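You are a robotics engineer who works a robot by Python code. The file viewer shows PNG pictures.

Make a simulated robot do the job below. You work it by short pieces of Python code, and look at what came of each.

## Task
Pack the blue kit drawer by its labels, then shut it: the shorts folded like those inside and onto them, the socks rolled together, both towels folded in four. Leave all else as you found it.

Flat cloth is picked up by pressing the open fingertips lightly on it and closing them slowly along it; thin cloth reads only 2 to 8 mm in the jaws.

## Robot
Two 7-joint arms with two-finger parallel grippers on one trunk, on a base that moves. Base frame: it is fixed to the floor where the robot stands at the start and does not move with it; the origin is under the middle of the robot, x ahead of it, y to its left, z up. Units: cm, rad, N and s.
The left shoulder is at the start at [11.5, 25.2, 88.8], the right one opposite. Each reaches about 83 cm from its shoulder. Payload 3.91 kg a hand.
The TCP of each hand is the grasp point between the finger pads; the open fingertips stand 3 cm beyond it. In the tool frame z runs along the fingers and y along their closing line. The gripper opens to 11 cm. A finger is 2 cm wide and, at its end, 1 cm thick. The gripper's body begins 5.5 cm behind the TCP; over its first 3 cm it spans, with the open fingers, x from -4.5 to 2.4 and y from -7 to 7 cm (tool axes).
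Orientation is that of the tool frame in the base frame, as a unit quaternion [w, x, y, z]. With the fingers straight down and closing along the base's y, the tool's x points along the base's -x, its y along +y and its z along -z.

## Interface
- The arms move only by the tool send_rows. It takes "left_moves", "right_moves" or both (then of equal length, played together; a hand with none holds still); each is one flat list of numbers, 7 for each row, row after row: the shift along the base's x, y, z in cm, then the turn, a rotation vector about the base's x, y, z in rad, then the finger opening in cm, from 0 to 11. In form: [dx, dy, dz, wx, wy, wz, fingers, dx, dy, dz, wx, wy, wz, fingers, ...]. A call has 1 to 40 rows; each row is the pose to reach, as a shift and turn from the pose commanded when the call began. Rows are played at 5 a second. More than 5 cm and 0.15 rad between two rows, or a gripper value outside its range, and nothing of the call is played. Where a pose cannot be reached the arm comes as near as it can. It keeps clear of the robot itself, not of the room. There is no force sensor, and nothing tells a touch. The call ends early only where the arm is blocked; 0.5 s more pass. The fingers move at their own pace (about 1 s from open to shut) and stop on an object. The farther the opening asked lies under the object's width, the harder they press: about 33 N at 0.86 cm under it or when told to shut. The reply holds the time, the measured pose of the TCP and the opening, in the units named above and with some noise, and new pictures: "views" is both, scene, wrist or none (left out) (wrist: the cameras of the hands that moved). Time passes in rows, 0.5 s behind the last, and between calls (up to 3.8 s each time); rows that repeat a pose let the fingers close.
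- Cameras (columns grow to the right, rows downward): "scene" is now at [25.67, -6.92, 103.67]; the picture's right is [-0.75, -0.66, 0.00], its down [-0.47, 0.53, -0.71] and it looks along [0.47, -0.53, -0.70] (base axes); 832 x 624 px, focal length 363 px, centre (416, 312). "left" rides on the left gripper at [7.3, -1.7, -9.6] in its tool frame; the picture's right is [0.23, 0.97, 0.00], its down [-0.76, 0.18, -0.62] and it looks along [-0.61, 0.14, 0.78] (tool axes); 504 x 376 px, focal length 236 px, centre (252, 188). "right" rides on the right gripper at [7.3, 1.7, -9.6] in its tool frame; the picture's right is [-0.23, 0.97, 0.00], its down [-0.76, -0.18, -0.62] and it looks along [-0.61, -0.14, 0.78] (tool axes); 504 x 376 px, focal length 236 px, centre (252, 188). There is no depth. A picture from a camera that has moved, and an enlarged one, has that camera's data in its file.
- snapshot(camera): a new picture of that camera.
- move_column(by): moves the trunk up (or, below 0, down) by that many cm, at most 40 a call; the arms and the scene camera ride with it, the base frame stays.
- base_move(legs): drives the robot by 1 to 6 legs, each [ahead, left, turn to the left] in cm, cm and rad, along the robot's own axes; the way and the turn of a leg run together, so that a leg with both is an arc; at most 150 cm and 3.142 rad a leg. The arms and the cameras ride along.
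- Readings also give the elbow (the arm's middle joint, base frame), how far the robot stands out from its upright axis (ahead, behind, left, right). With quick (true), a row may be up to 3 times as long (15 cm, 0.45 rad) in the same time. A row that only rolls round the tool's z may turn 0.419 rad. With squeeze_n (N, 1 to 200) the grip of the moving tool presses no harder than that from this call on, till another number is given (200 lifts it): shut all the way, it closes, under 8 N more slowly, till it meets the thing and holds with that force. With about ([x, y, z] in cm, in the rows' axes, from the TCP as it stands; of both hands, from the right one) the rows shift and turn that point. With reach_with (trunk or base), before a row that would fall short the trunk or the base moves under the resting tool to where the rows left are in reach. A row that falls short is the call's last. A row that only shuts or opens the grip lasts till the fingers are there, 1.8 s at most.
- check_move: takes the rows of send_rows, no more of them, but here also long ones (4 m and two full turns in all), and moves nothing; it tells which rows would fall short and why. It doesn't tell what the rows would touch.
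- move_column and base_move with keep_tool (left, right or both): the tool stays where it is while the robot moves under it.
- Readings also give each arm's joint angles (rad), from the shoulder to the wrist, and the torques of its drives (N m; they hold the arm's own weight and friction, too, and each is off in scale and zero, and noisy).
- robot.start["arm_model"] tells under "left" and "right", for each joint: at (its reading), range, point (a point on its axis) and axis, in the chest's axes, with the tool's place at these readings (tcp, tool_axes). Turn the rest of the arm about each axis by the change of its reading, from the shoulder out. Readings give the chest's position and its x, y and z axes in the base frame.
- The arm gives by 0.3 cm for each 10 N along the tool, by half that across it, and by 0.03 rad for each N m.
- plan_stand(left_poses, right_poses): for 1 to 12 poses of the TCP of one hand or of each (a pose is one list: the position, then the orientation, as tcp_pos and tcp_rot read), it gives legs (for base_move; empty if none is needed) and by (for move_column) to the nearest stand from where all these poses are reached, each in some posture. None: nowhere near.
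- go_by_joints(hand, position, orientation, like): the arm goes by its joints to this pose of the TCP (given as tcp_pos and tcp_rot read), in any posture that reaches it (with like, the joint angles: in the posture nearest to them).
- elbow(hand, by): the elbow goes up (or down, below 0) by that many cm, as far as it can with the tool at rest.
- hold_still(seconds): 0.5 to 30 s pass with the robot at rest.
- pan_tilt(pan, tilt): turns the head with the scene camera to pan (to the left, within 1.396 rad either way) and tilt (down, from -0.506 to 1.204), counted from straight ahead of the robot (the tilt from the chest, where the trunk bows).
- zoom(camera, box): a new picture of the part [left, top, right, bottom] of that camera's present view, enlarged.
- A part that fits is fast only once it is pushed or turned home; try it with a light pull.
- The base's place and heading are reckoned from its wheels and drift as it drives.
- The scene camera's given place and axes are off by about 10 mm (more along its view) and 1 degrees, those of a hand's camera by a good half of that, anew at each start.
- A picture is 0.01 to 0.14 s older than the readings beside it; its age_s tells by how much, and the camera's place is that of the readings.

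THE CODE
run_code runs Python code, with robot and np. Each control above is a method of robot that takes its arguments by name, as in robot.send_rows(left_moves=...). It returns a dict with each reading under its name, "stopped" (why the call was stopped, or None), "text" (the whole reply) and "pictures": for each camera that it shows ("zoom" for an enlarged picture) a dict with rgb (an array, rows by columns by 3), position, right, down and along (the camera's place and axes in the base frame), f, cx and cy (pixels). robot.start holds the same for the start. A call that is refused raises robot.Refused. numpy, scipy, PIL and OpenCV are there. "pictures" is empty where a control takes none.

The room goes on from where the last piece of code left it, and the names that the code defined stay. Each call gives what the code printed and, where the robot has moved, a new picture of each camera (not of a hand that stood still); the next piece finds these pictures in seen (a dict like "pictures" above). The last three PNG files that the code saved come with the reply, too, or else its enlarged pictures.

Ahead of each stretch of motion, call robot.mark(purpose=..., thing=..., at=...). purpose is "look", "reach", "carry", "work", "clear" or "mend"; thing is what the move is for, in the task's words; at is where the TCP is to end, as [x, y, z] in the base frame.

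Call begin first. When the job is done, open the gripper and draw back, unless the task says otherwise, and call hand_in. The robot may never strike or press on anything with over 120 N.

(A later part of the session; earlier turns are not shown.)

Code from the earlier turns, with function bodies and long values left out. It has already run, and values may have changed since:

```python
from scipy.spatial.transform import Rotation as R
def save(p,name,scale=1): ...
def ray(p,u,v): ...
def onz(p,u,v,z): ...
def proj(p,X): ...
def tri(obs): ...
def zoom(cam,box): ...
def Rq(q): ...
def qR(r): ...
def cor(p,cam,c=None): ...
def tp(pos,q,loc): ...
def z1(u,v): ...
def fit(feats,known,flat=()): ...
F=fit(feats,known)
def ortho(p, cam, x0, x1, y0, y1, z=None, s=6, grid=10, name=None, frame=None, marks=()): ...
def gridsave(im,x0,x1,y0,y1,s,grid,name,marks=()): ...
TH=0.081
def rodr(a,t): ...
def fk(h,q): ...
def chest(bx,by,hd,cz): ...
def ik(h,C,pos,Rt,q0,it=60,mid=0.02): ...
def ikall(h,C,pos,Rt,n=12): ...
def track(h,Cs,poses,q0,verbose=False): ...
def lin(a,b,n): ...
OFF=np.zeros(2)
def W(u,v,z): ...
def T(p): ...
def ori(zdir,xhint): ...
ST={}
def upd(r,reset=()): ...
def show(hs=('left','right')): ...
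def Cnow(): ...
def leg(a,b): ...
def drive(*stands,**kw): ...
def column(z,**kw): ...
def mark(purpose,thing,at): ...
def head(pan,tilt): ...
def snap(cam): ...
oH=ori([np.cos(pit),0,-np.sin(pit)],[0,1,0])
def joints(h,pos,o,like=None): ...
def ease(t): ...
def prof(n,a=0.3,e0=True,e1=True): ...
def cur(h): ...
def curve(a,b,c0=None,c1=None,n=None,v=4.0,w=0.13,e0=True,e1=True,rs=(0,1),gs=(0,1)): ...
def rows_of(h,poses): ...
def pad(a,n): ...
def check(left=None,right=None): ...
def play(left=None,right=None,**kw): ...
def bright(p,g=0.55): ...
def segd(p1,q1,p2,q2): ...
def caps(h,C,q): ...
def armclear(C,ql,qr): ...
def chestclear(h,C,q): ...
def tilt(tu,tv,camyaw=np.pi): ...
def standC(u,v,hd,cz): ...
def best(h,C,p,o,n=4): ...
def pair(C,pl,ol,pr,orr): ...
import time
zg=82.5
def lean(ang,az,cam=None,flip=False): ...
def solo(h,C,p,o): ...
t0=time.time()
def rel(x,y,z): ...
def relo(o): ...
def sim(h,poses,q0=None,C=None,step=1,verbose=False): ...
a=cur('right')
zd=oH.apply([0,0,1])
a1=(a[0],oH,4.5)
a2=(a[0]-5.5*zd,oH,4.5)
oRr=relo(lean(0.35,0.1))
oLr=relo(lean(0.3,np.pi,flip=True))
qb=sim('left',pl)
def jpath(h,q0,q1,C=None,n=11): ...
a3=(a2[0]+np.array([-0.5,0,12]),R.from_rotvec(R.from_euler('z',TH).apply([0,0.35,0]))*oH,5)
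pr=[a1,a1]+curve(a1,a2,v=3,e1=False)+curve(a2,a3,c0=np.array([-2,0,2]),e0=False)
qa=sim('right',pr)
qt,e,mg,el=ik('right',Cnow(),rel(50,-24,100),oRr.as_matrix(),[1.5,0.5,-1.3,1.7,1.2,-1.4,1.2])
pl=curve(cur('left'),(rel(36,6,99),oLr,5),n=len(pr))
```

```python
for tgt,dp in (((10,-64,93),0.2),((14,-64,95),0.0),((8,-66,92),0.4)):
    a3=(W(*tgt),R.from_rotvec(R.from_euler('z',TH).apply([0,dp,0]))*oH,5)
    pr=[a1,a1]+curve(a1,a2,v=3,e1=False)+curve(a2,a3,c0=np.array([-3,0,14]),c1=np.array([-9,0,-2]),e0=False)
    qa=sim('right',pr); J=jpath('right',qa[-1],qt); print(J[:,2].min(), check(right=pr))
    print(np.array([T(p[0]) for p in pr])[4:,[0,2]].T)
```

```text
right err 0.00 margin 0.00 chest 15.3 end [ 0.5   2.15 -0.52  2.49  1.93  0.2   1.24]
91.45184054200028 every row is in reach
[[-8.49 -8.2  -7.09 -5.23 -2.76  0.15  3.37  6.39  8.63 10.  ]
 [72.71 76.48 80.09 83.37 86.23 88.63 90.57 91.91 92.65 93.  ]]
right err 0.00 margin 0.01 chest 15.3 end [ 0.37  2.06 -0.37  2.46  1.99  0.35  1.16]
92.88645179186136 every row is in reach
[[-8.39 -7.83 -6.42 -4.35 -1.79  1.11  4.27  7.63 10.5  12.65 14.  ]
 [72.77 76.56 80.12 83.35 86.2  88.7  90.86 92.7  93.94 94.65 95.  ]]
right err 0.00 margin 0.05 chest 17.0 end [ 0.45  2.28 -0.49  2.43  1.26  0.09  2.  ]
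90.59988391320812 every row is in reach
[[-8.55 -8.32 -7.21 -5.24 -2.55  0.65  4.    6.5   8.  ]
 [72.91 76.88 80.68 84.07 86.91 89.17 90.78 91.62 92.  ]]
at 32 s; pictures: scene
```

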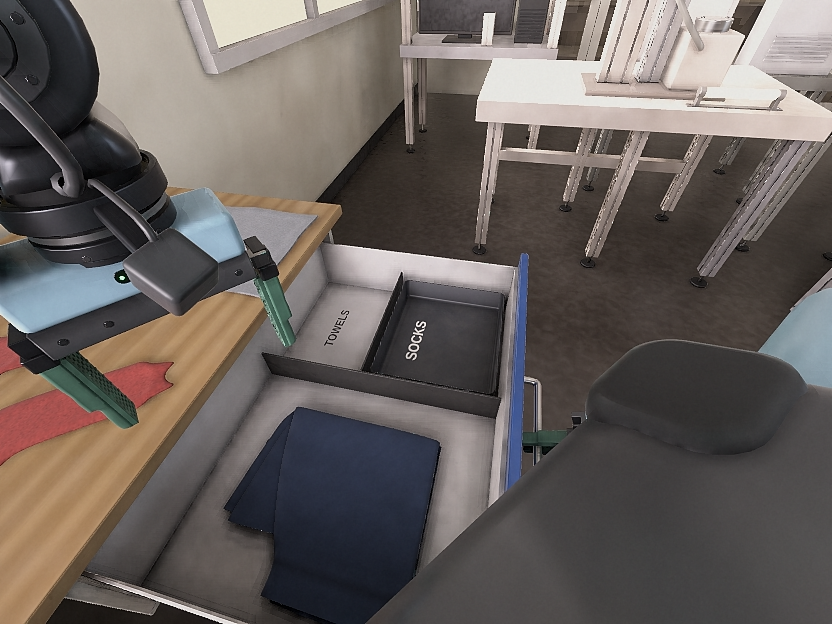

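```python
pl=curve(cur('left'),(rel(36,6,99),oLr,5),n=len(pr))
mark('clear','drawer handle',a3[0])
play(left=pl,right=pr); show()
print(jpath('right',ST['right_joint angles'],qt)[:,2])
mark('reach','shorts',rel(50,-24,100))
joints('right',rel(50,-24,100),oRr,qt); show()
```

```text
left T [ 30.16 -33.15  98.91] cmd-meas [0.01 0.03 0.09] rot 0.006 w 5.0 q [ 2.15  0.42 -1.36  1.98 -1.13  1.75 -1.51] tq [15.12 -0.15  8.15 -2.52  0.56 -0.29 -0.2 ] elb [ 51.6  -11.79 110.71]
right T [  8.   -65.93  91.97] cmd-meas [ 0.   -0.07  0.03] rot 0.007 w 4.98 q [ 0.37  2.39 -0.48  2.43  1.46  0.22  1.84] tq [ 9.65 12.25  3.87 -0.84  0.07  0.51 -0.09] elb [-21.84 -61.33 131.22]
base [ -1.25 -14.58] -0.698 chest z 109.63 t 36.0 out [48.0, 31.0, 43.0, 57.0]
[92.01 92.52 92.21 91.41 90.58 90.16 90.45 91.57 93.52 96.28 99.9 ]
left T [ 30.19 -33.14  98.88] cmd-meas [-0.02  0.02  0.12] rot 0.005 w 5.0 q [ 2.15  0.42 -1.36  1.98 -1.13  1.75 -1.51] tq [15.17  0.85  8.82 -2.41  0.5  -0.39 -0.24] elb [ 51.63 -11.7  110.79]
right T [ 21.62 -65.12  99.97] cmd-meas [0. 0. 0.] rot 0.0 w 4.98 q [ 2.23  0.97 -1.43  2.1   1.46 -1.58  1.03] tq [17.34 -0.47  8.79 -0.06 -0.11  0.08 -0.01] elb [-11.97 -72.07 111.79]
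base [ -1.25 -14.58] -0.698 chest z 109.7 t 40.7 out [52.0, 31.0, 43.0, 58.0]
at 41 s; pictures: scene, right, left
```

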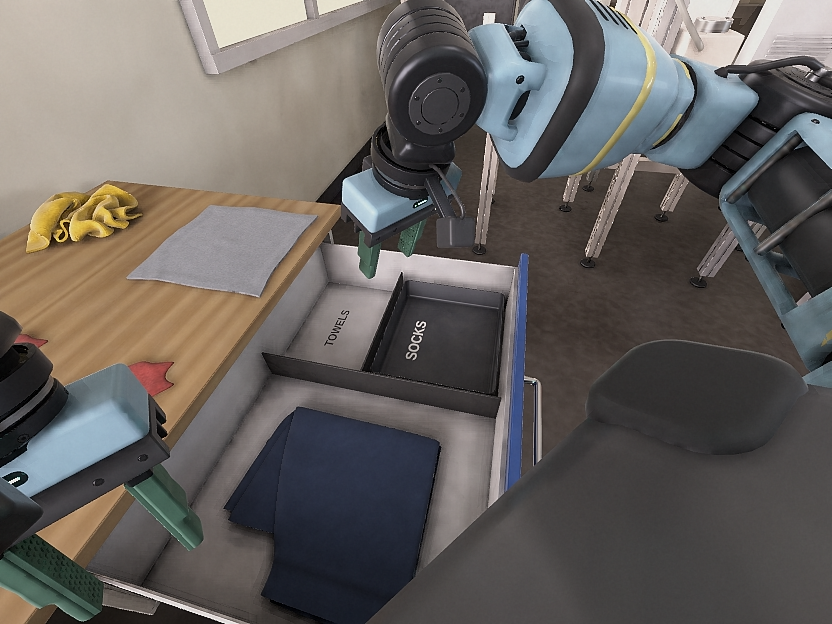

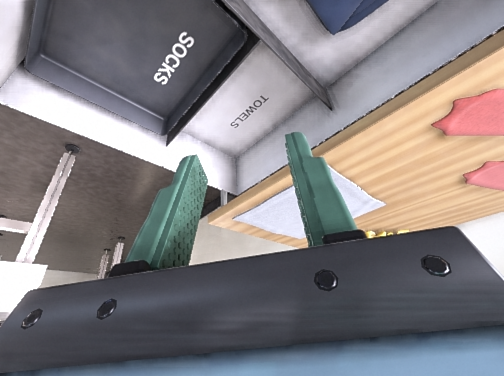

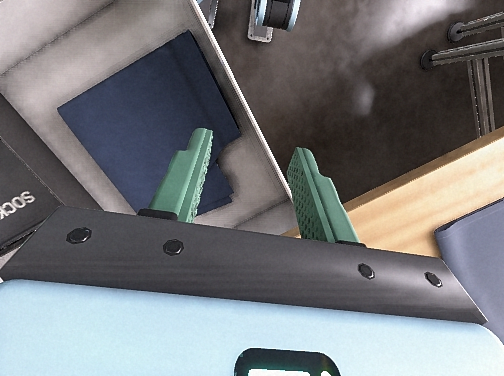

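```python
S9=snap('scene'); Hl9=snap('left'); Hr9=snap('right'); c9=cor(S9,'scene'); cl=cor(Hl9,'left'); cr=cor(Hr9,'right')
for n,obs in dict(divtopback=[(c9,262,353),(cr,331,110)],div2top=[(c9,403,272),(cr,166,147)],Tlabel=[(c9,327,346),(cr,266,101)],floorRB=[(c9,328,282),(cr,237,156)],foldfront=[(c9,440,442),(cl,57,108)],waistback=[(c9,261,594),(cl,240,137)],hem=[(c9,228,519),(cl,234,195)],greyNL=[(c9,259,296),(cr,386,205)],toe=[(c9,173,384),(cr,430,124)],tabRF=[(c9,341,205),(cr,209,224)]).items():
    X,e=tri(obs); print(n,T(X),e)
print('waist front',T(onz(cl,190,29,64)),'wheel',T(onz(cl,275,25,10)))
ortho(bright(Hl9,0.7),'left',0,60,-75,-20,z=64.3,s=12,grid=5,name='o1.png',frame=(OFF[0],OFF[1],TH))
mark('reach','shorts',W(104,1.5,90))
drive((0,3,0),(35,2.5,0)); show()
S10=head(0.25,0.95); save(S10,'s10.png',1.3)
```

```text
divtopback [ 52.76 -69.3   66.03] [array([0.2, 0.2]), array([0. , 0.3])]
div2top [  33.35 -107.7    59.81] [array([-0.1, -0.1]), array([-0. , -0.1])]
Tlabel [ 45.37 -80.51  57.19] [array([-0.9, -1.1]), array([-0.5, -1.4])]
floorRB [  52.88 -100.46   58.27] [array([0.6, 1.2]), array([0.1, 1.2])]
foldfront [ 14.02 -59.55  64.48] [array([-0. , -0.1]), array([ 0.1, -0. ])]
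waistback [ 33.45 -34.07  63.97] [array([ 0.5, -1.4]), array([ 0.6, -0.4])]
hem [ 44.34 -41.45  61.6 ] [array([ 0.2, -1.5]), array([ 0.6, -0.7])]
greyNL [ 39.15 -62.2   94.21] [array([ -0.4, -16.7]), array([  7.4, -20.7])]
toe [ 58.21 -55.72  75.84] [array([-3.7, -8.7]), array([ 1.2, -9.2])]
tabRF [  48.53 -108.26   78.65] [array([ 0.5, -1.1]), array([ 0.7, -0.8])]
waist front [ 14.25 -33.    64.  ] wheel [13.01 -6.35 10.  ]
left T [71.6   7.77 98.89] cmd-meas [0. 0. 0.] rot 0.0 w 5.0 q [ 2.15  0.42 -1.36  1.98 -1.13  1.75 -1.51] tq [15.2   0.51  8.78 -2.7   0.54 -0.28 -0.18] elb [ 74.5   37.9  110.79]
right T [ 85.37 -22.36  99.98] cmd-meas [0. 0. 0.] rot 0.0 w 4.98 q [ 2.23  0.97 -1.42  2.1   1.46 -1.58  1.03] tq [17.93 -1.14  8.5  -0.44 -0.14  0.08 -0.08] elb [ 63.84 -49.13 111.8 ]
base [35.59  1.66] -0.002 chest z 109.69 t 45.2 out [52.0, 31.0, 43.0, 58.0]
at 47 s; pictures: scene, right, left, o1.png, s10.png
```

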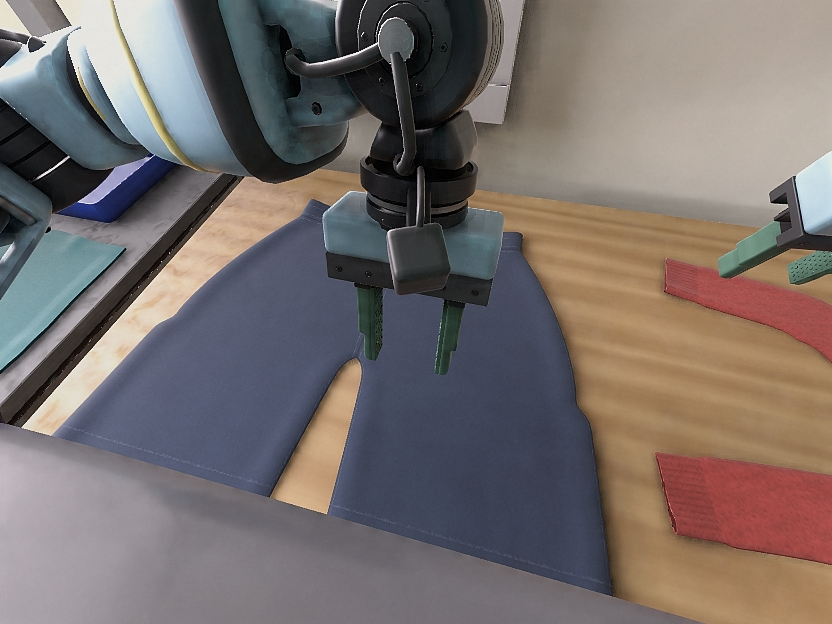

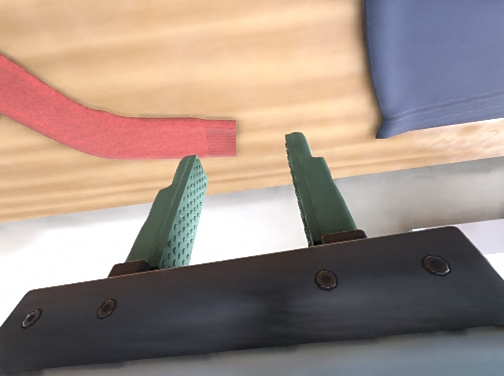

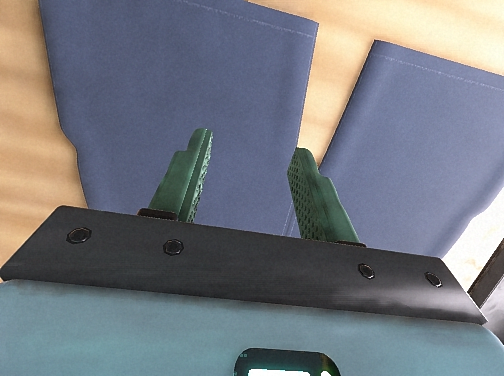

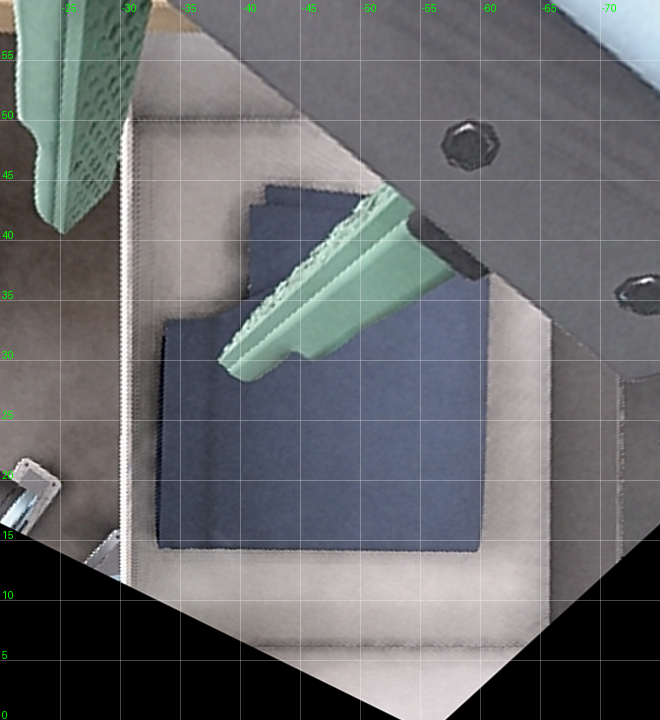

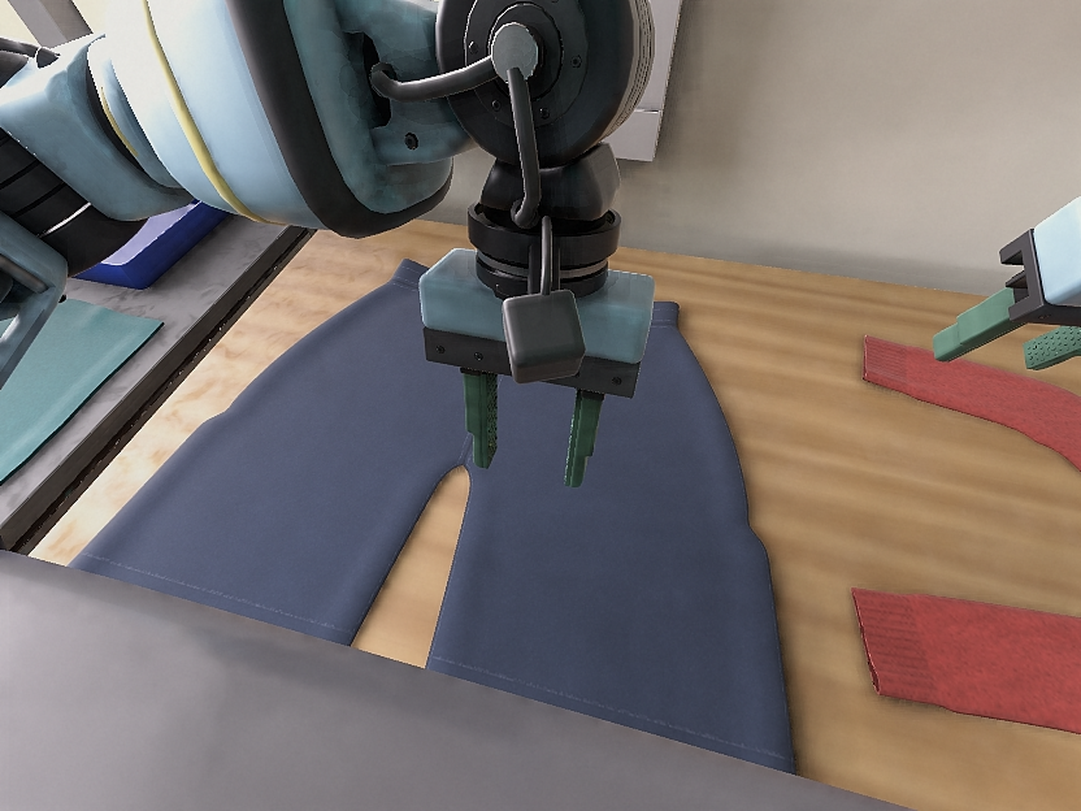

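```python
def T0(p): return np.array([p[0]*np.cos(.081)+p[1]*np.sin(.081),-p[0]*np.sin(.081)+p[1]*np.cos(.081),p[2]])
Hl=snap('left'); Hr=snap('right'); c10=cor(S10,'scene'); cl=cor(Hl,'left'); cr=cor(Hr,'right')
obs={'cuffN':onz(c10,677,534,79.9),'cuffF':onz(c10,656,453,79.9),'crotch':onz(c10,355,358,80.1),'hemRi':onz(cl,319,23,80.1)}
for n in obs: print(n,T(obs[n]),T0(F[n]))
print('waist R',tri([(c10,522,234),(cr,375,137)]), 'cuff2 n',tri([(c10,665,291),(cr,236,120)]),'cuff2 f',tri([(c10,666,259),(cr,236,156)]))
fr=lambda:(OFF[0],OFF[1],TH)
ortho(bright(S10,0.8),'scene',45,122,-40,62,z=80,s=10,grid=5,name='o1.png',frame=fr())
ortho(bright(Hl,0.8),'left',45,122,-40,62,z=80,s=10,grid=5,name='o2.png',frame=fr())
ortho(bright(Hr,0.8),'right',45,122,-60,42,z=80,s=10,grid=5,name='o3.png',frame=fr())
```

```text
cuffN [ 66.05 -20.39  79.9 ] [ 65.76 -19.99  80.13]
cuffF [ 73.88 -19.38  79.9 ] [ 73.63 -19.2   79.86]
crotch [77.37 17.95 80.1 ] [76.91 17.94 80.13]
hemRi [58.48 14.09 80.1 ] [58.22 14.55 80.22]
waist R (array([107.88,   6.69,  78.74]), [array([-0.2,  0.9]), array([0.1, 0.9])]) cuff2 n (array([101.73, -16.37,  78.49]), [array([-0.1,  1.9]), array([0.6, 2. ])]) cuff2 f (array([110.46, -17.41,  77.66]), [array([-0. ,  0.1]), array([-0.,  0.])])
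at 47 s; pictures: o1.png, o2.png, o3.png
```

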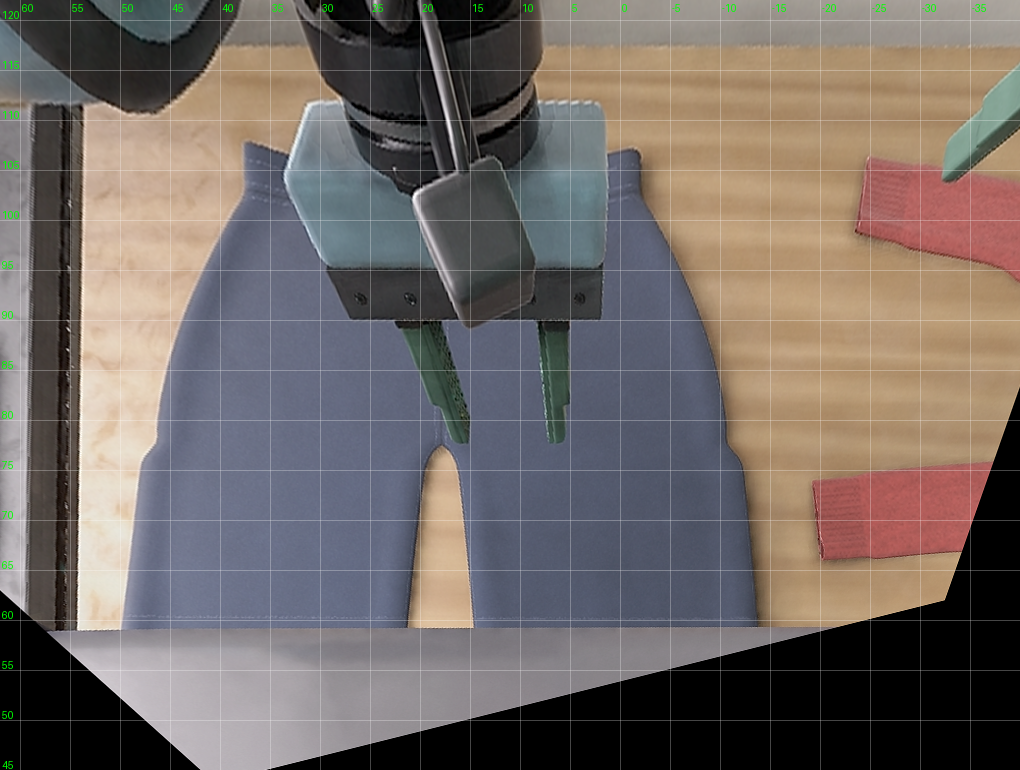

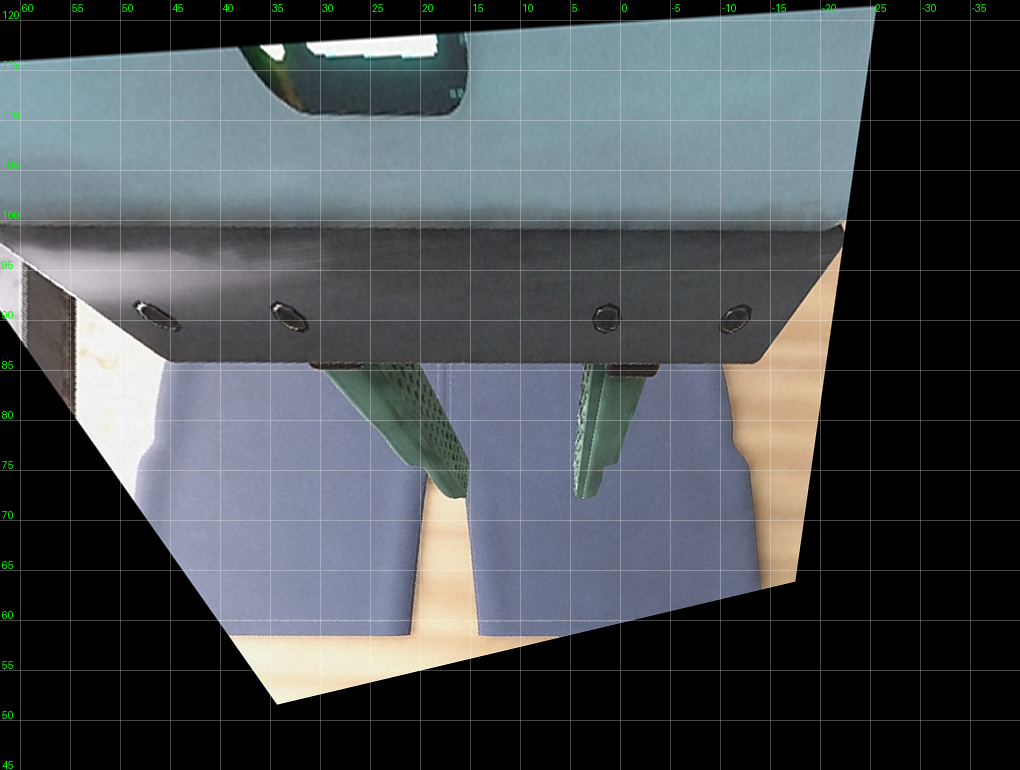

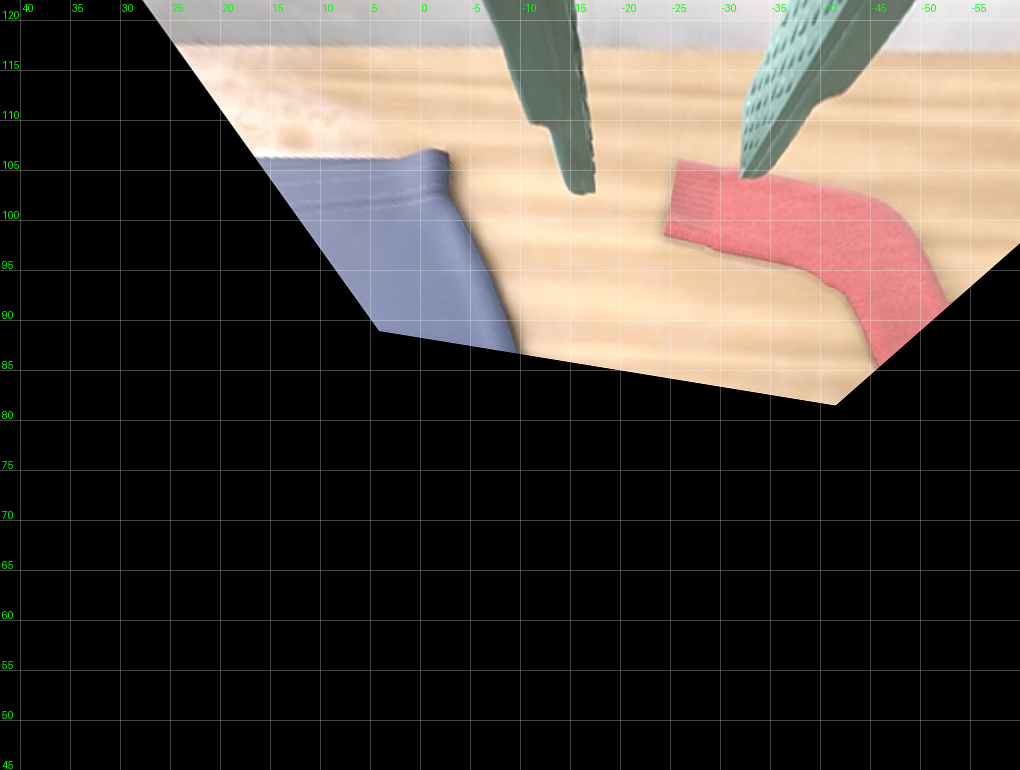

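```python
ZT=79.4
def tipat(u,v,z,o,w=0):
    """TCP so that the middle of the fingertips is over (u,v) and their lowest point at z"""
    M=o.as_matrix(); p=W(u,v,0)-3*M[:,2]; p[2]=z-3*M[2,2]+abs(M[2,0])*1.0+abs(M[2,1])*(w/2+0.5); return p
def tipof(h):
    o=Rq(ST[h+'_tcp_rot']); M=o.as_matrix(); p=T(np.array(ST[h+'_tcp_pos'])+3*M[:,2]); p[2]-=abs(M[2,0]); return p
oL1=lean(0.3,np.pi,flip=True); oR1=lean(0.33,0.0)
gl=(tipat(62.3,-12.2,ZT+0.5,oL1),oL1,4.6); gr=(tipat(103.8,-0.6,ZT+0.5,oR1),oR1,4.6)
up=np.array([0,0,1.0])
pl=curve(cur('left'),gl,c1=8*up,v=3.5,rs=(0,.7),gs=(0,.5)); pr=curve(cur('right'),gr,c1=8*up,v=3.5,rs=(0,.7),gs=(0,.5))
n=max(len(pl),len(pr)); pl=curve(cur('left'),gl,c1=8*up,n=n,rs=(0,.7),gs=(0,.5)); pr=curve(cur('right'),gr,c1=8*up,n=n,rs=(0,.7),gs=(0,.5))
def sim2(pl,pr,q=None,C=None):
    C=C or Cnow(); n=max(len(pl),len(pr))
    a=sim('left',pad(pl,n),None if q is None else q[0],C); b=sim('right',pad(pr,n),None if q is None else q[1],C)
    print('  arms clear %.1f'%min(armclear(C,x,y) for x,y in zip(a,b)),'rows',n); return a[-1],b[-1]
q1=sim2(pl,pr)
# phase 1: lift and go part way
oL2=tilt(-0.35,-0.25); oR2=tilt(0.33,0.0)
m1l=(tipat(62.5,7,ZT+19,oL2),oL2,0); m1r=(tipat(103.8,8,ZT+11.5,oR2),oR2,0)
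p1l=curve(gl,m1l,c0=W(0,2,7)-W(0,0,0),n=12); p1r=curve(gr,m1r,c0=W(0,1,4.5)-W(0,0,0),n=12)
q2=sim2(p1l,p1r,q1)
print(check(left=pl+p1l,right=pr+p1r))
bA=np.r_[T([*ST['robot x, y, heading'][:2],0])[:2],ST['robot x, y, heading'][2]-TH]
def ride(P,bA,bB):
    t=T(P[0]); d=bB[2]-bA[2]; c,s=np.cos(d),np.sin(d); x,y=t[0]-bA[0],t[1]-bA[1]
    return (W(bB[0]+c*x-s*y,bB[1]+s*x+c*y,t[2]),R.from_euler('z',d)*P[1],P[2])
for bB in ((37,12,0.12),(38,13,0.12),(37,17,0.0),(38,19,0.05),(38,10,0.2)):
    m2l=ride(m1l,bA,bB); m2r=ride(m1r,bA,bB); print(bB,T(m2l[0]),T(m2r[0]))
    oL3=tilt(-0.3,-0.3); oR3=tilt(0.55,0.15)
    el=(tipat(62.3,45.5,ZT+1.8,oL3),oL3,0); er=(tipat(103.8,34,ZT+1.8,oR3),oR3,0)
    sim2(curve(m2l,el,n=10),curve(m2r,er,n=10),q2,standC(*bB,109.7))
```

```text
left err 0.00 margin 0.21 chest 5.1 end [ 1.98 -0.19 -1.7   1.66 -1.41  1.4  -1.32]
right err 0.00 margin 0.43 chest 16.5 end [ 1.95  0.09 -1.55  1.02  1.16 -1.31  0.97]
  arms clear -0.3 rows 13
left err 0.00 margin 0.23 chest -0.0 end [ 2.25  0.57 -1.35  2.27 -0.98  1.41 -1.41]
right err 0.00 margin 0.20 chest 12.4 end [ 2.15 -0.2  -1.52  0.69  1.3  -1.42  0.9 ]
  arms clear -0.1 rows 12
every row is in reach
(37, 12, 0.12) [ 63.95  21.42 101.59] [102.94  26.48  94.06]
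left err 0.00 margin 0.09 chest 0.6 end [ 1.72  1.41 -1.47  2.29 -1.33  1.45 -2.42]
right err 0.00 margin 0.04 chest 12.5 end [ 1.87 -0.36 -1.5   0.58  0.92 -1.11  1.18]
  arms clear 9.1 rows 10
(38, 13, 0.12) [ 64.95  22.42 101.59] [103.94  27.48  94.06]
left err 0.00 margin 0.08 chest 0.5 end [ 1.72  1.42 -1.47  2.34 -1.35  1.44 -2.38]
right err 0.00 margin 0.13 chest 12.5 end [ 1.86 -0.27 -1.51  0.76  0.89 -1.17  1.26]
  arms clear 9.2 rows 10
(37, 17, 0.0) [ 64.89  23.13 101.59] [104.19  23.48  94.06]
left err 0.00 margin 0.00 chest 0.3 end [ 1.66  1.5  -1.45  2.45 -1.38  1.36 -2.25]
right err 0.00 margin 0.03 chest 12.5 end [ 1.86 -0.37 -1.51  0.64  0.94 -1.1   1.12]
  arms clear 9.1 rows 10
(38, 19, 0.05) [ 65.54  26.52 101.59] [104.79  28.83  94.06]
left err 0.00 margin 0.01 chest 0.4 end [ 1.7   1.37 -1.49  2.47 -1.4   1.36 -2.15]
right err 0.00 margin 0.19 chest 12.6 end [ 1.85 -0.15 -1.51  0.97  0.88 -1.19  1.27]
  arms clear 9.3 rows 10
(38, 10, 0.2) [ 64.11  21.55 101.59] [102.57  29.7   94.06]
left err 0.00 margin 0.13 chest 0.7 end [ 1.76  1.34 -1.49  2.23 -1.33  1.5  -2.49]
right err 0.00 margin 0.16 chest 12.5 end [ 1.86 -0.24 -1.51  0.74  0.88 -1.18  1.3 ]
  arms clear 9.2 rows 10
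at 47 s; pictures: scene
```

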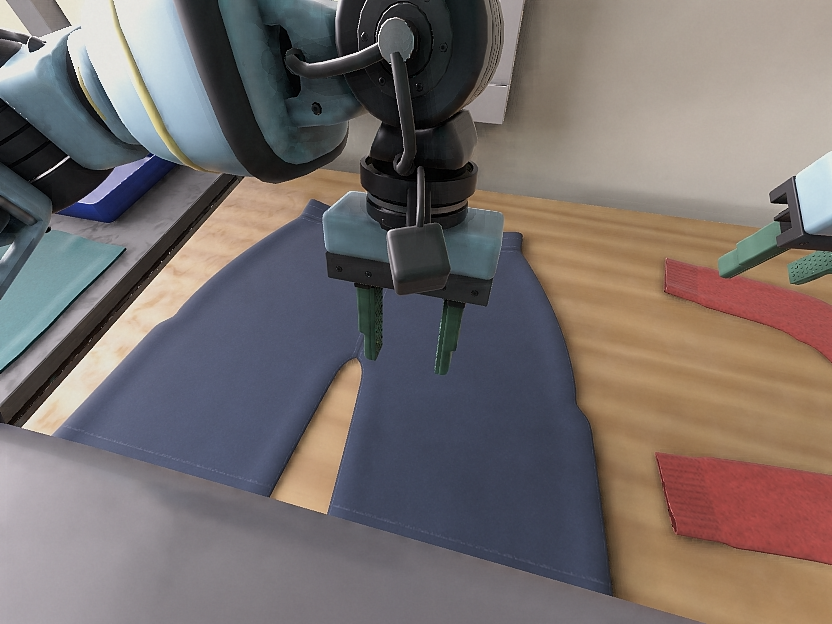

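```python
mark('reach','shorts',gr[0])
play(left=pl,right=pr,squeeze_n=200); show(); print(tipof('left'),tipof('right'))
```

```text
left T [ 63.13 -12.16  83.6 ] cmd-meas [ 0.06 -0.04 -0.54] rot 0.006 w 4.71 q [ 1.94 -0.18 -1.64  1.66 -1.45  1.47 -1.3 ] tq [10.42 -2.46  4.   -1.52 -0.46 -0.76 -0.3 ] elb [ 74.62  18.01 103.01]
right T [102.74  -0.59  83.29] cmd-meas [ 0.09  0.   -0.23] rot 0.009 w 4.64 q [ 1.97  0.09 -1.58  1.02  1.19 -1.29  0.98] tq [23.65 -1.21  6.06  1.4   0.12  0.04 -0.06] elb [ 76.06 -23.42 104.2 ]
base [35.62  1.65] -0.002 chest z 109.71 t 49.9 out [69.0, 31.0, 32.0, 32.0]
[ 62.24 -12.15  80.44] [103.73  -0.6   80.13]
at 50 s; pictures: scene, right, left
```

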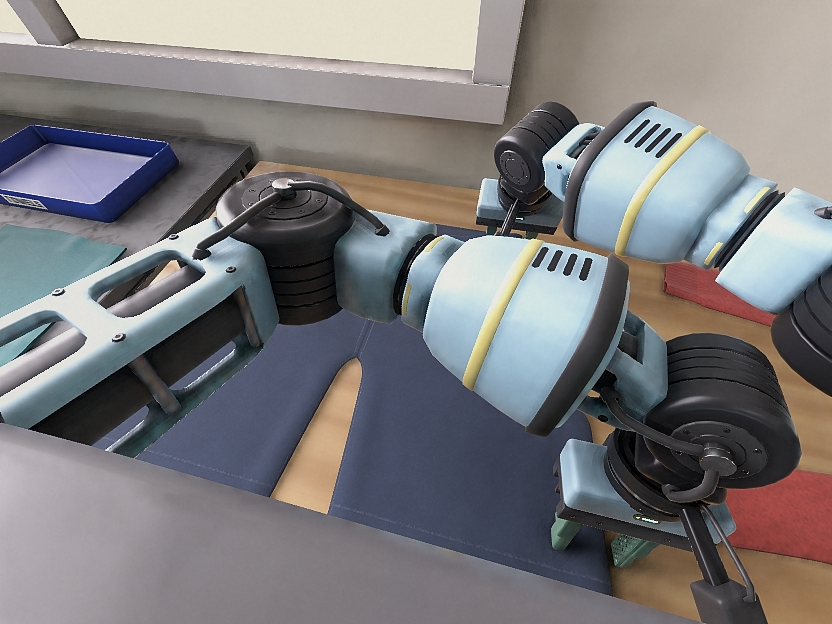

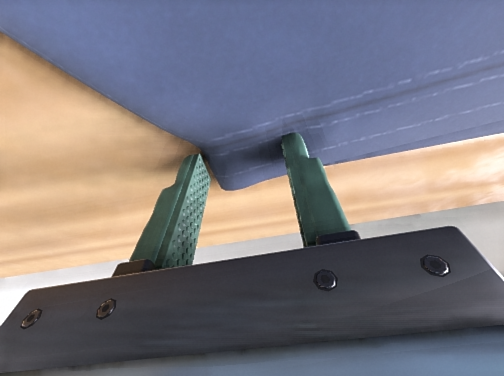

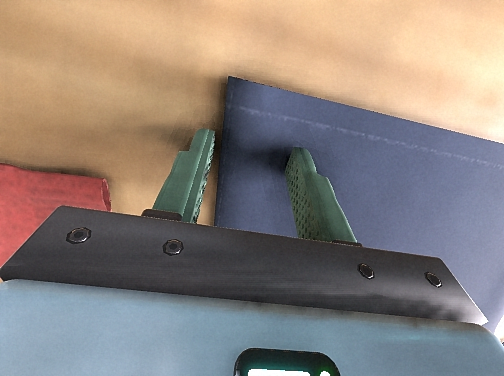

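```python
def closing(h,dz=0,shift=(0,0),step=0.42):
    p,o,g_=cur(h); n=max(2,int(g_/step)); sh=W(shift[0],shift[1],0)-W(0,0,0)
    return [(p+np.array([0,0,dz])+sh*(i+1)/n,o,g_*(1-(i+1)/n)) for i in range(n)]+[(p+np.array([0,0,dz])+sh,o,0)]*2
mark('work','shorts',gr[0])
play(left=closing('left',0.25,(0,0.6)),right=closing('right',0,(0,0.6))); show(); print(tipof('left'),tipof('right'))
save(zoom('left',[150,60,370,225]),'z1.png',1.5); save(zoom('right',[150,60,370,225]),'z2.png',1.5)
```

```text
left T [ 63.19 -11.69  83.67] cmd-meas [-0.01  0.09 -0.36] rot 0.003 w 0.65 q [ 1.94 -0.17 -1.64  1.68 -1.45  1.46 -1.3 ] tq [11.29 -1.94  5.5  -0.87  0.26 -0.34 -0.18] elb [ 74.75  18.49 103.11]
right T [102.75  -0.08  83.3 ] cmd-meas [ 0.07  0.09 -0.24] rot 0.003 w 0.65 q [ 1.97  0.07 -1.58  1.    1.19 -1.3   0.98] tq [24.14 -1.82  6.22  1.24  0.1   0.28 -0.06] elb [ 76.   -22.84 104.2 ]
base [35.62  1.65] -0.002 chest z 109.7 t 58.7 out [69.0, 31.0, 32.0, 32.0]
[ 62.31 -11.69  80.51] [103.72  -0.09  80.14]
at 59 s; pictures: scene, right, left, z1.png, z2.png
```

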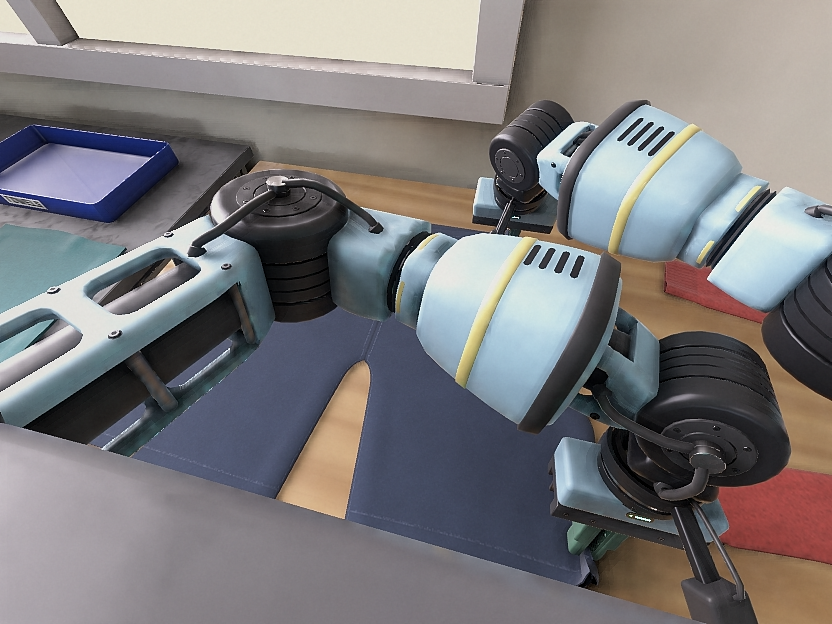

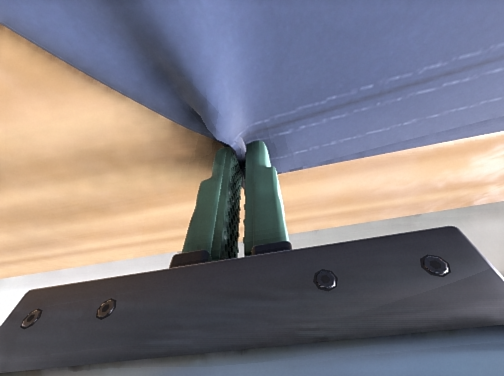

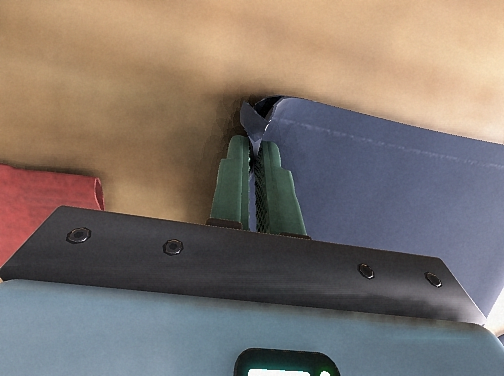

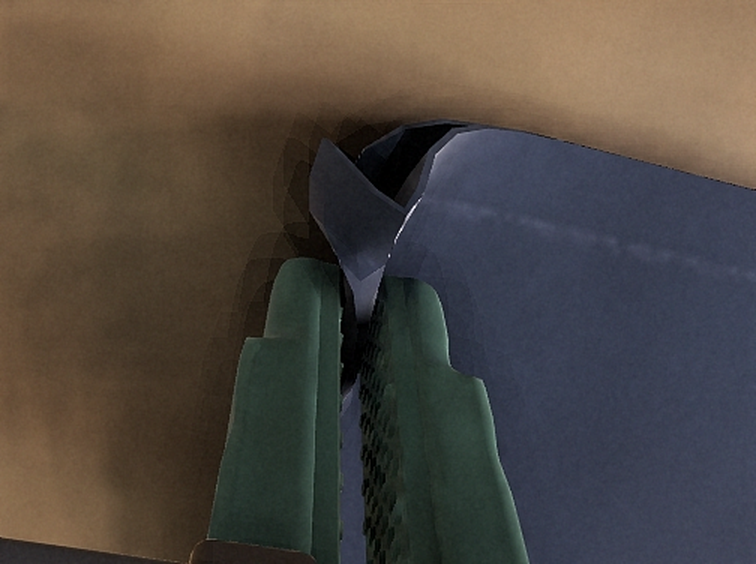

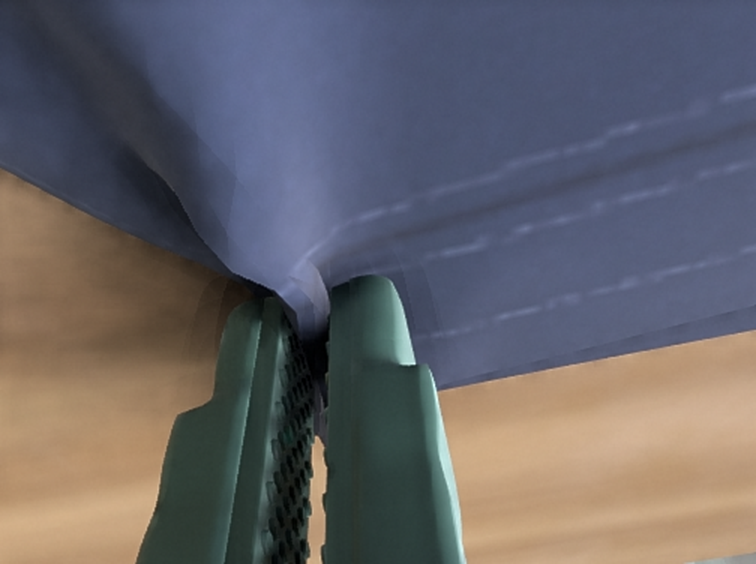

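```python
ZT=80.0
def D(u,v,z): return W(u,v,z)-W(0,0,0)
m1l=(tipat(62.7,5,ZT+19,oL2),oL2,0); m1r=(tipat(103.6,5.5,ZT+8.5,oR2),oR2,0)
p1l=curve(cur('left'),m1l,c0=D(0,2.5,7),n=13); p1r=curve(cur('right'),m1r,c0=D(0,1,3.5),n=13)
print(check(left=p1l,right=p1r))
mark('work','shorts',m1l[0])
play(left=p1l,right=p1r); show(); print(tipof('left'),tipof('right'))
```

```text
every row is in reach
left T [ 63.72   5.78 102.21] cmd-meas [ 0.01 -0.06 -0.02] rot 0.001 w 0.53 q [ 2.09  0.45 -1.18  2.23 -1.06  1.55 -1.29] tq [13.41 -0.56  7.73 -2.88  0.61 -0.6  -0.27] elb [ 74.14  39.24 109.31]
right T [102.62   5.51  91.72] cmd-meas [ 0.01 -0.01 -0.06] rot 0.003 w 0.61 q [ 2.1  -0.09 -1.52  0.84  1.26 -1.41  0.95] tq [27.56 -0.06  6.34  0.56 -0.25  0.14 -0.08] elb [ 75.84 -17.39 108.7 ]
base [35.62  1.66] -0.002 chest z 109.71 t 61.6 out [69.0, 31.0, 44.0, 31.0]
[62.7   5.06 99.14] [103.59   5.51  88.56]
at 62 s; pictures: scene, right, left
```

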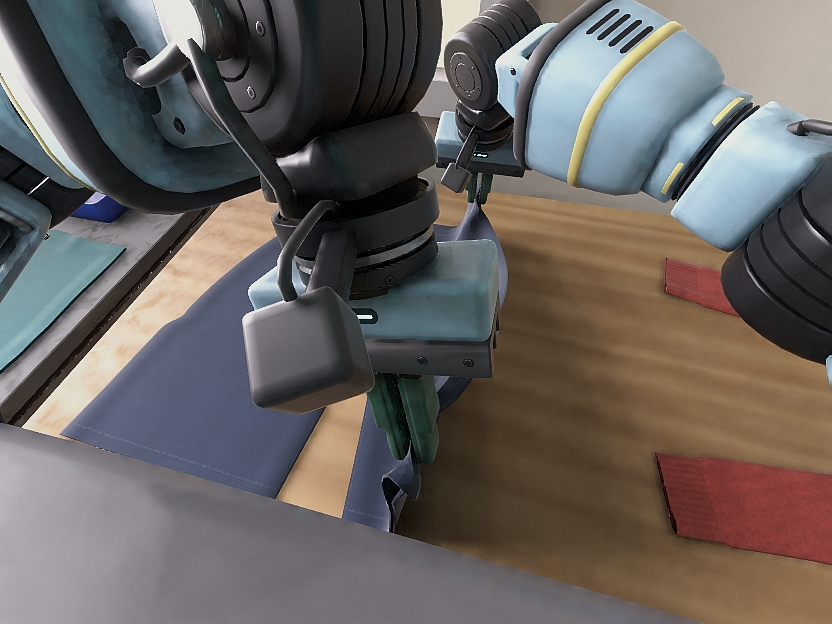

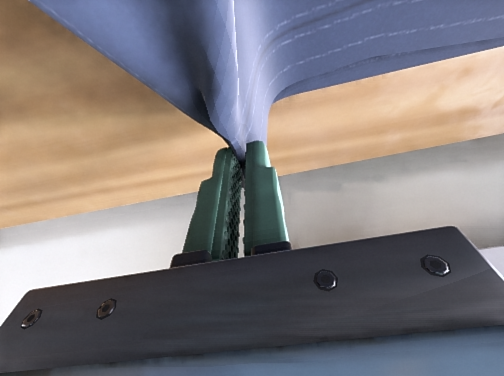

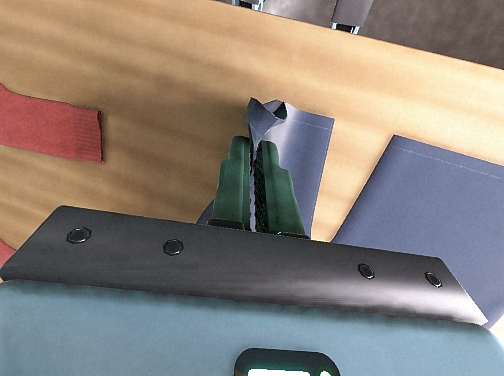

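```python
bA=np.r_[T([*ST['robot x, y, heading'][:2],0])[:2],ST['robot x, y, heading'][2]-TH]; bB=(38,11.5,0.18)
print(T(ride(cur('left'),bA,bB)[0]),T(ride(cur('right'),bA,bB)[0]))
mark('work','shorts',ride(cur('left'),bA,bB)[0])
drive(bB); show(); print(tipof('left'),tipof('right'))
S11=snap('scene');Hl=snap('left');Hr=snap('right')
ortho(bright(S11,0.8),'scene',45,122,-15,62,z=80.4,s=10,grid=5,name='o1.png',frame=fr())
ortho(bright(Hl,0.8),'left',45,122,-15,62,z=80.4,s=10,grid=5,name='o2.png',frame=fr())
ortho(bright(Hr,0.8),'right',45,122,-15,62,z=80.4,s=10,grid=5,name='o3.png',frame=fr())
```

```text
[ 64.9   20.58 102.19] [103.21  27.4   91.66]
left T [ 64.75  20.82 102.16] cmd-meas [0. 0. 0.] rot 0.0 w 0.53 q [ 2.09  0.45 -1.18  2.23 -1.06  1.55 -1.29] tq [13.36 -0.5   8.08 -2.68  0.6  -0.76 -0.18] elb [ 68.74  55.53 109.3 ]
right T [102.99  27.85  91.66] cmd-meas [0. 0. 0.] rot 0.0 w 0.61 q [ 2.1  -0.09 -1.52  0.85  1.26 -1.41  0.95] tq [27.08 -0.19  6.42  0.71 -0.24  0.18 -0.09] elb [ 80.88   0.35 108.69]
base [37.79 11.77] 0.188 chest z 109.68 t 64.1 out [69.0, 31.0, 44.0, 31.0]
[63.88 19.92 99.09] [103.94  28.02  88.5 ]
at 65 s; pictures: scene, right, left, o1.png, o2.png, o3.png
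```

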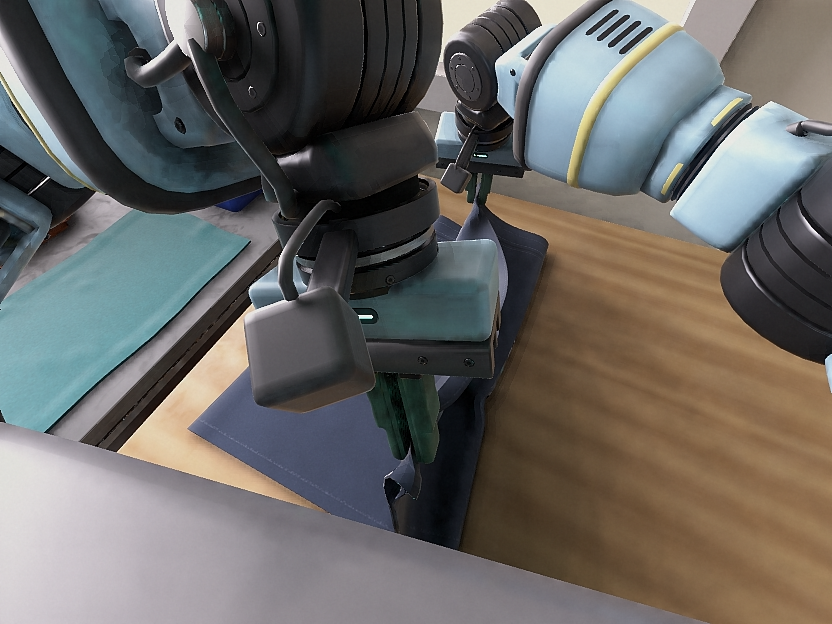

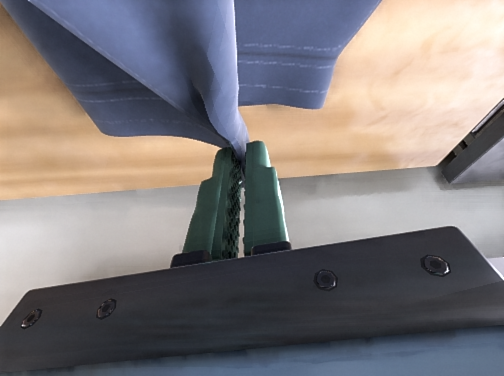

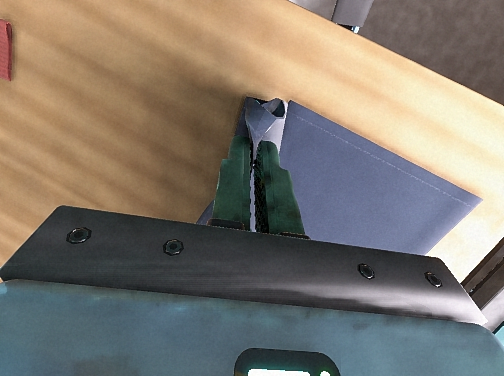

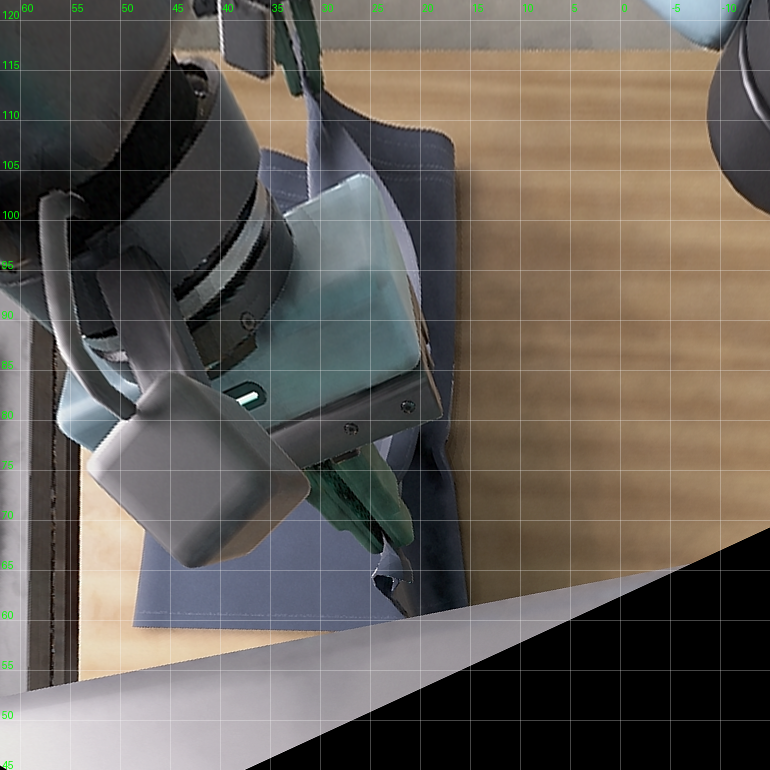

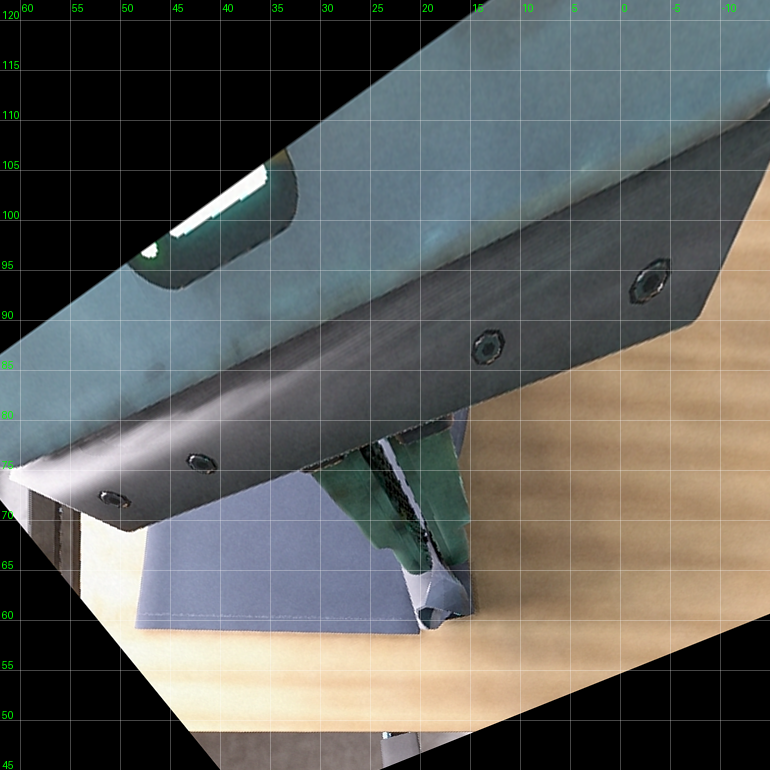

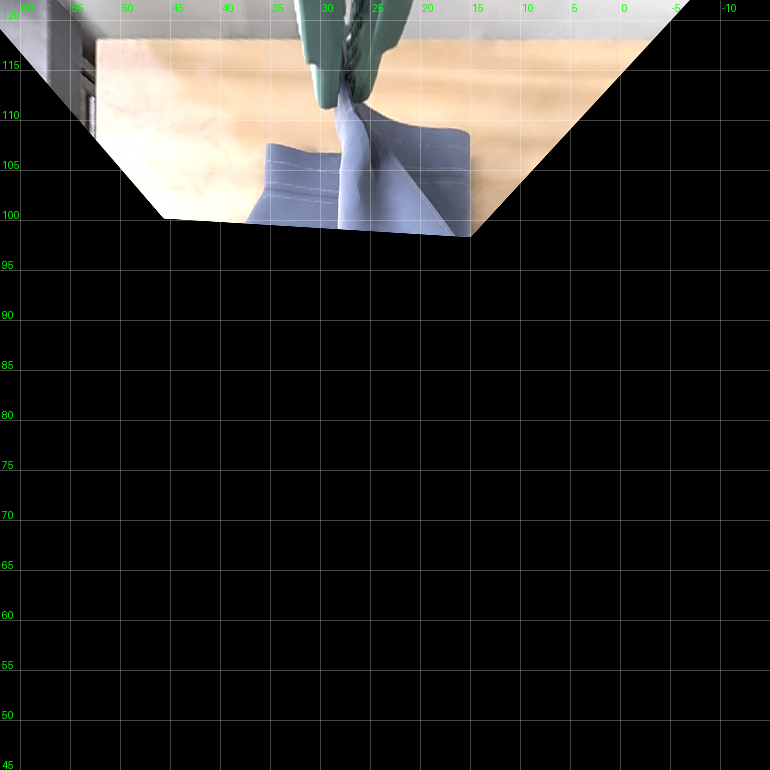

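```python
for oL3,oR3 in ((tilt(-0.25,-0.55),tilt(0.45,-0.2)),(tilt(-0.25,-0.55),tilt(0.5,-0.1)),(tilt(-0.25,-0.45),tilt(0.5,0.0)),(tilt(-0.25,-0.45),tilt(0.55,0.1))):
    el=(tipat(63.0,45.0,ZT+1.3,oL3,3),oL3,0); er=(tipat(104.2,32.5,ZT+1.3,oR3,3),oR3,0)
    p2l=curve(cur('left'),el,c0=D(0,10,0),c1=D(0,-3,6),n=16); p2r=curve(cur('right'),er,c0=D(0,1.5,-0.5),c1=D(0,-0.5,2.5),n=16)
    sim2(p2l,p2r); print(check(left=p2l,right=p2r))
```

```text
left err 0.00 margin 0.14 chest 0.8 end [ 1.53  1.41 -1.23  2.21 -1.17  1.37 -2.64]
right err 20.54 margin 0.00 chest 10.6 end [ 1.97 -0.4  -1.49  0.03  0.92 -1.3   0.9 ]
  arms clear 10.2 rows 16
right hand would fall short: row 7, 8, 9, 10, 11, 12, 13, 14, 15, 16 (row 7: the arm would meet the robot's body; short by 0.5 cm and 0.017 rad; no clear posture reaches the last pose from here; it does with the base 10.0 cm ahead and 0.0 to the left; it does with the tool turned by [0.349, -0.314, 0.227] rad about the base axes; with reach_with the robot looks for a place from which the rows are in reach)
left err 0.00 margin 0.14 chest 0.8 end [ 1.53  1.41 -1.23  2.21 -1.17  1.37 -2.64]
right err 4.92 margin 0.00 chest 11.2 end [ 1.95 -0.4  -1.51  0.35  0.92 -1.31  1.08]
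  arms clear 10.3 rows 16
right hand would fall short: row 9, 10, 11, 12, 13, 14, 15, 16 (row 9: the arm would meet the robot's body; short by 0.5 cm and 0.017 rad; no clear posture reaches the last pose from here; it does with the base 10.0 cm ahead and 0.0 to the left; it does with the tool turned by [0.454, 0.052, 0.244] rad about the base axes; with reach_with the robot looks for a place from which the rows are in reach)
left err 0.00 margin 0.14 chest 0.8 end [ 1.65  1.39 -1.33  2.25 -1.25  1.4  -2.54]
right err 0.00 margin 0.11 chest 12.9 end [ 1.94 -0.29 -1.52  0.64  0.93 -1.3   1.2 ]
  arms clear 10.3 rows 16
right hand would fall short: row 14, 15, 16 (row 14: the arm would meet the robot's body; short by 0.4 cm and 0.017 rad; the last pose is in reach with the trunk moved by -5.0 cm; with reach_with the robot looks for a place from which the rows are in reach)
left err 0.00 margin 0.14 chest 0.8 end [ 1.65  1.39 -1.33  2.25 -1.25  1.4  -2.54]
right err 0.00 margin 0.24 chest 13.5 end [ 1.92 -0.17 -1.5   0.87  0.86 -1.26  1.31]
  arms clear 10.4 rows 16
every row is in reach
at 65 s; pictures: scene
```

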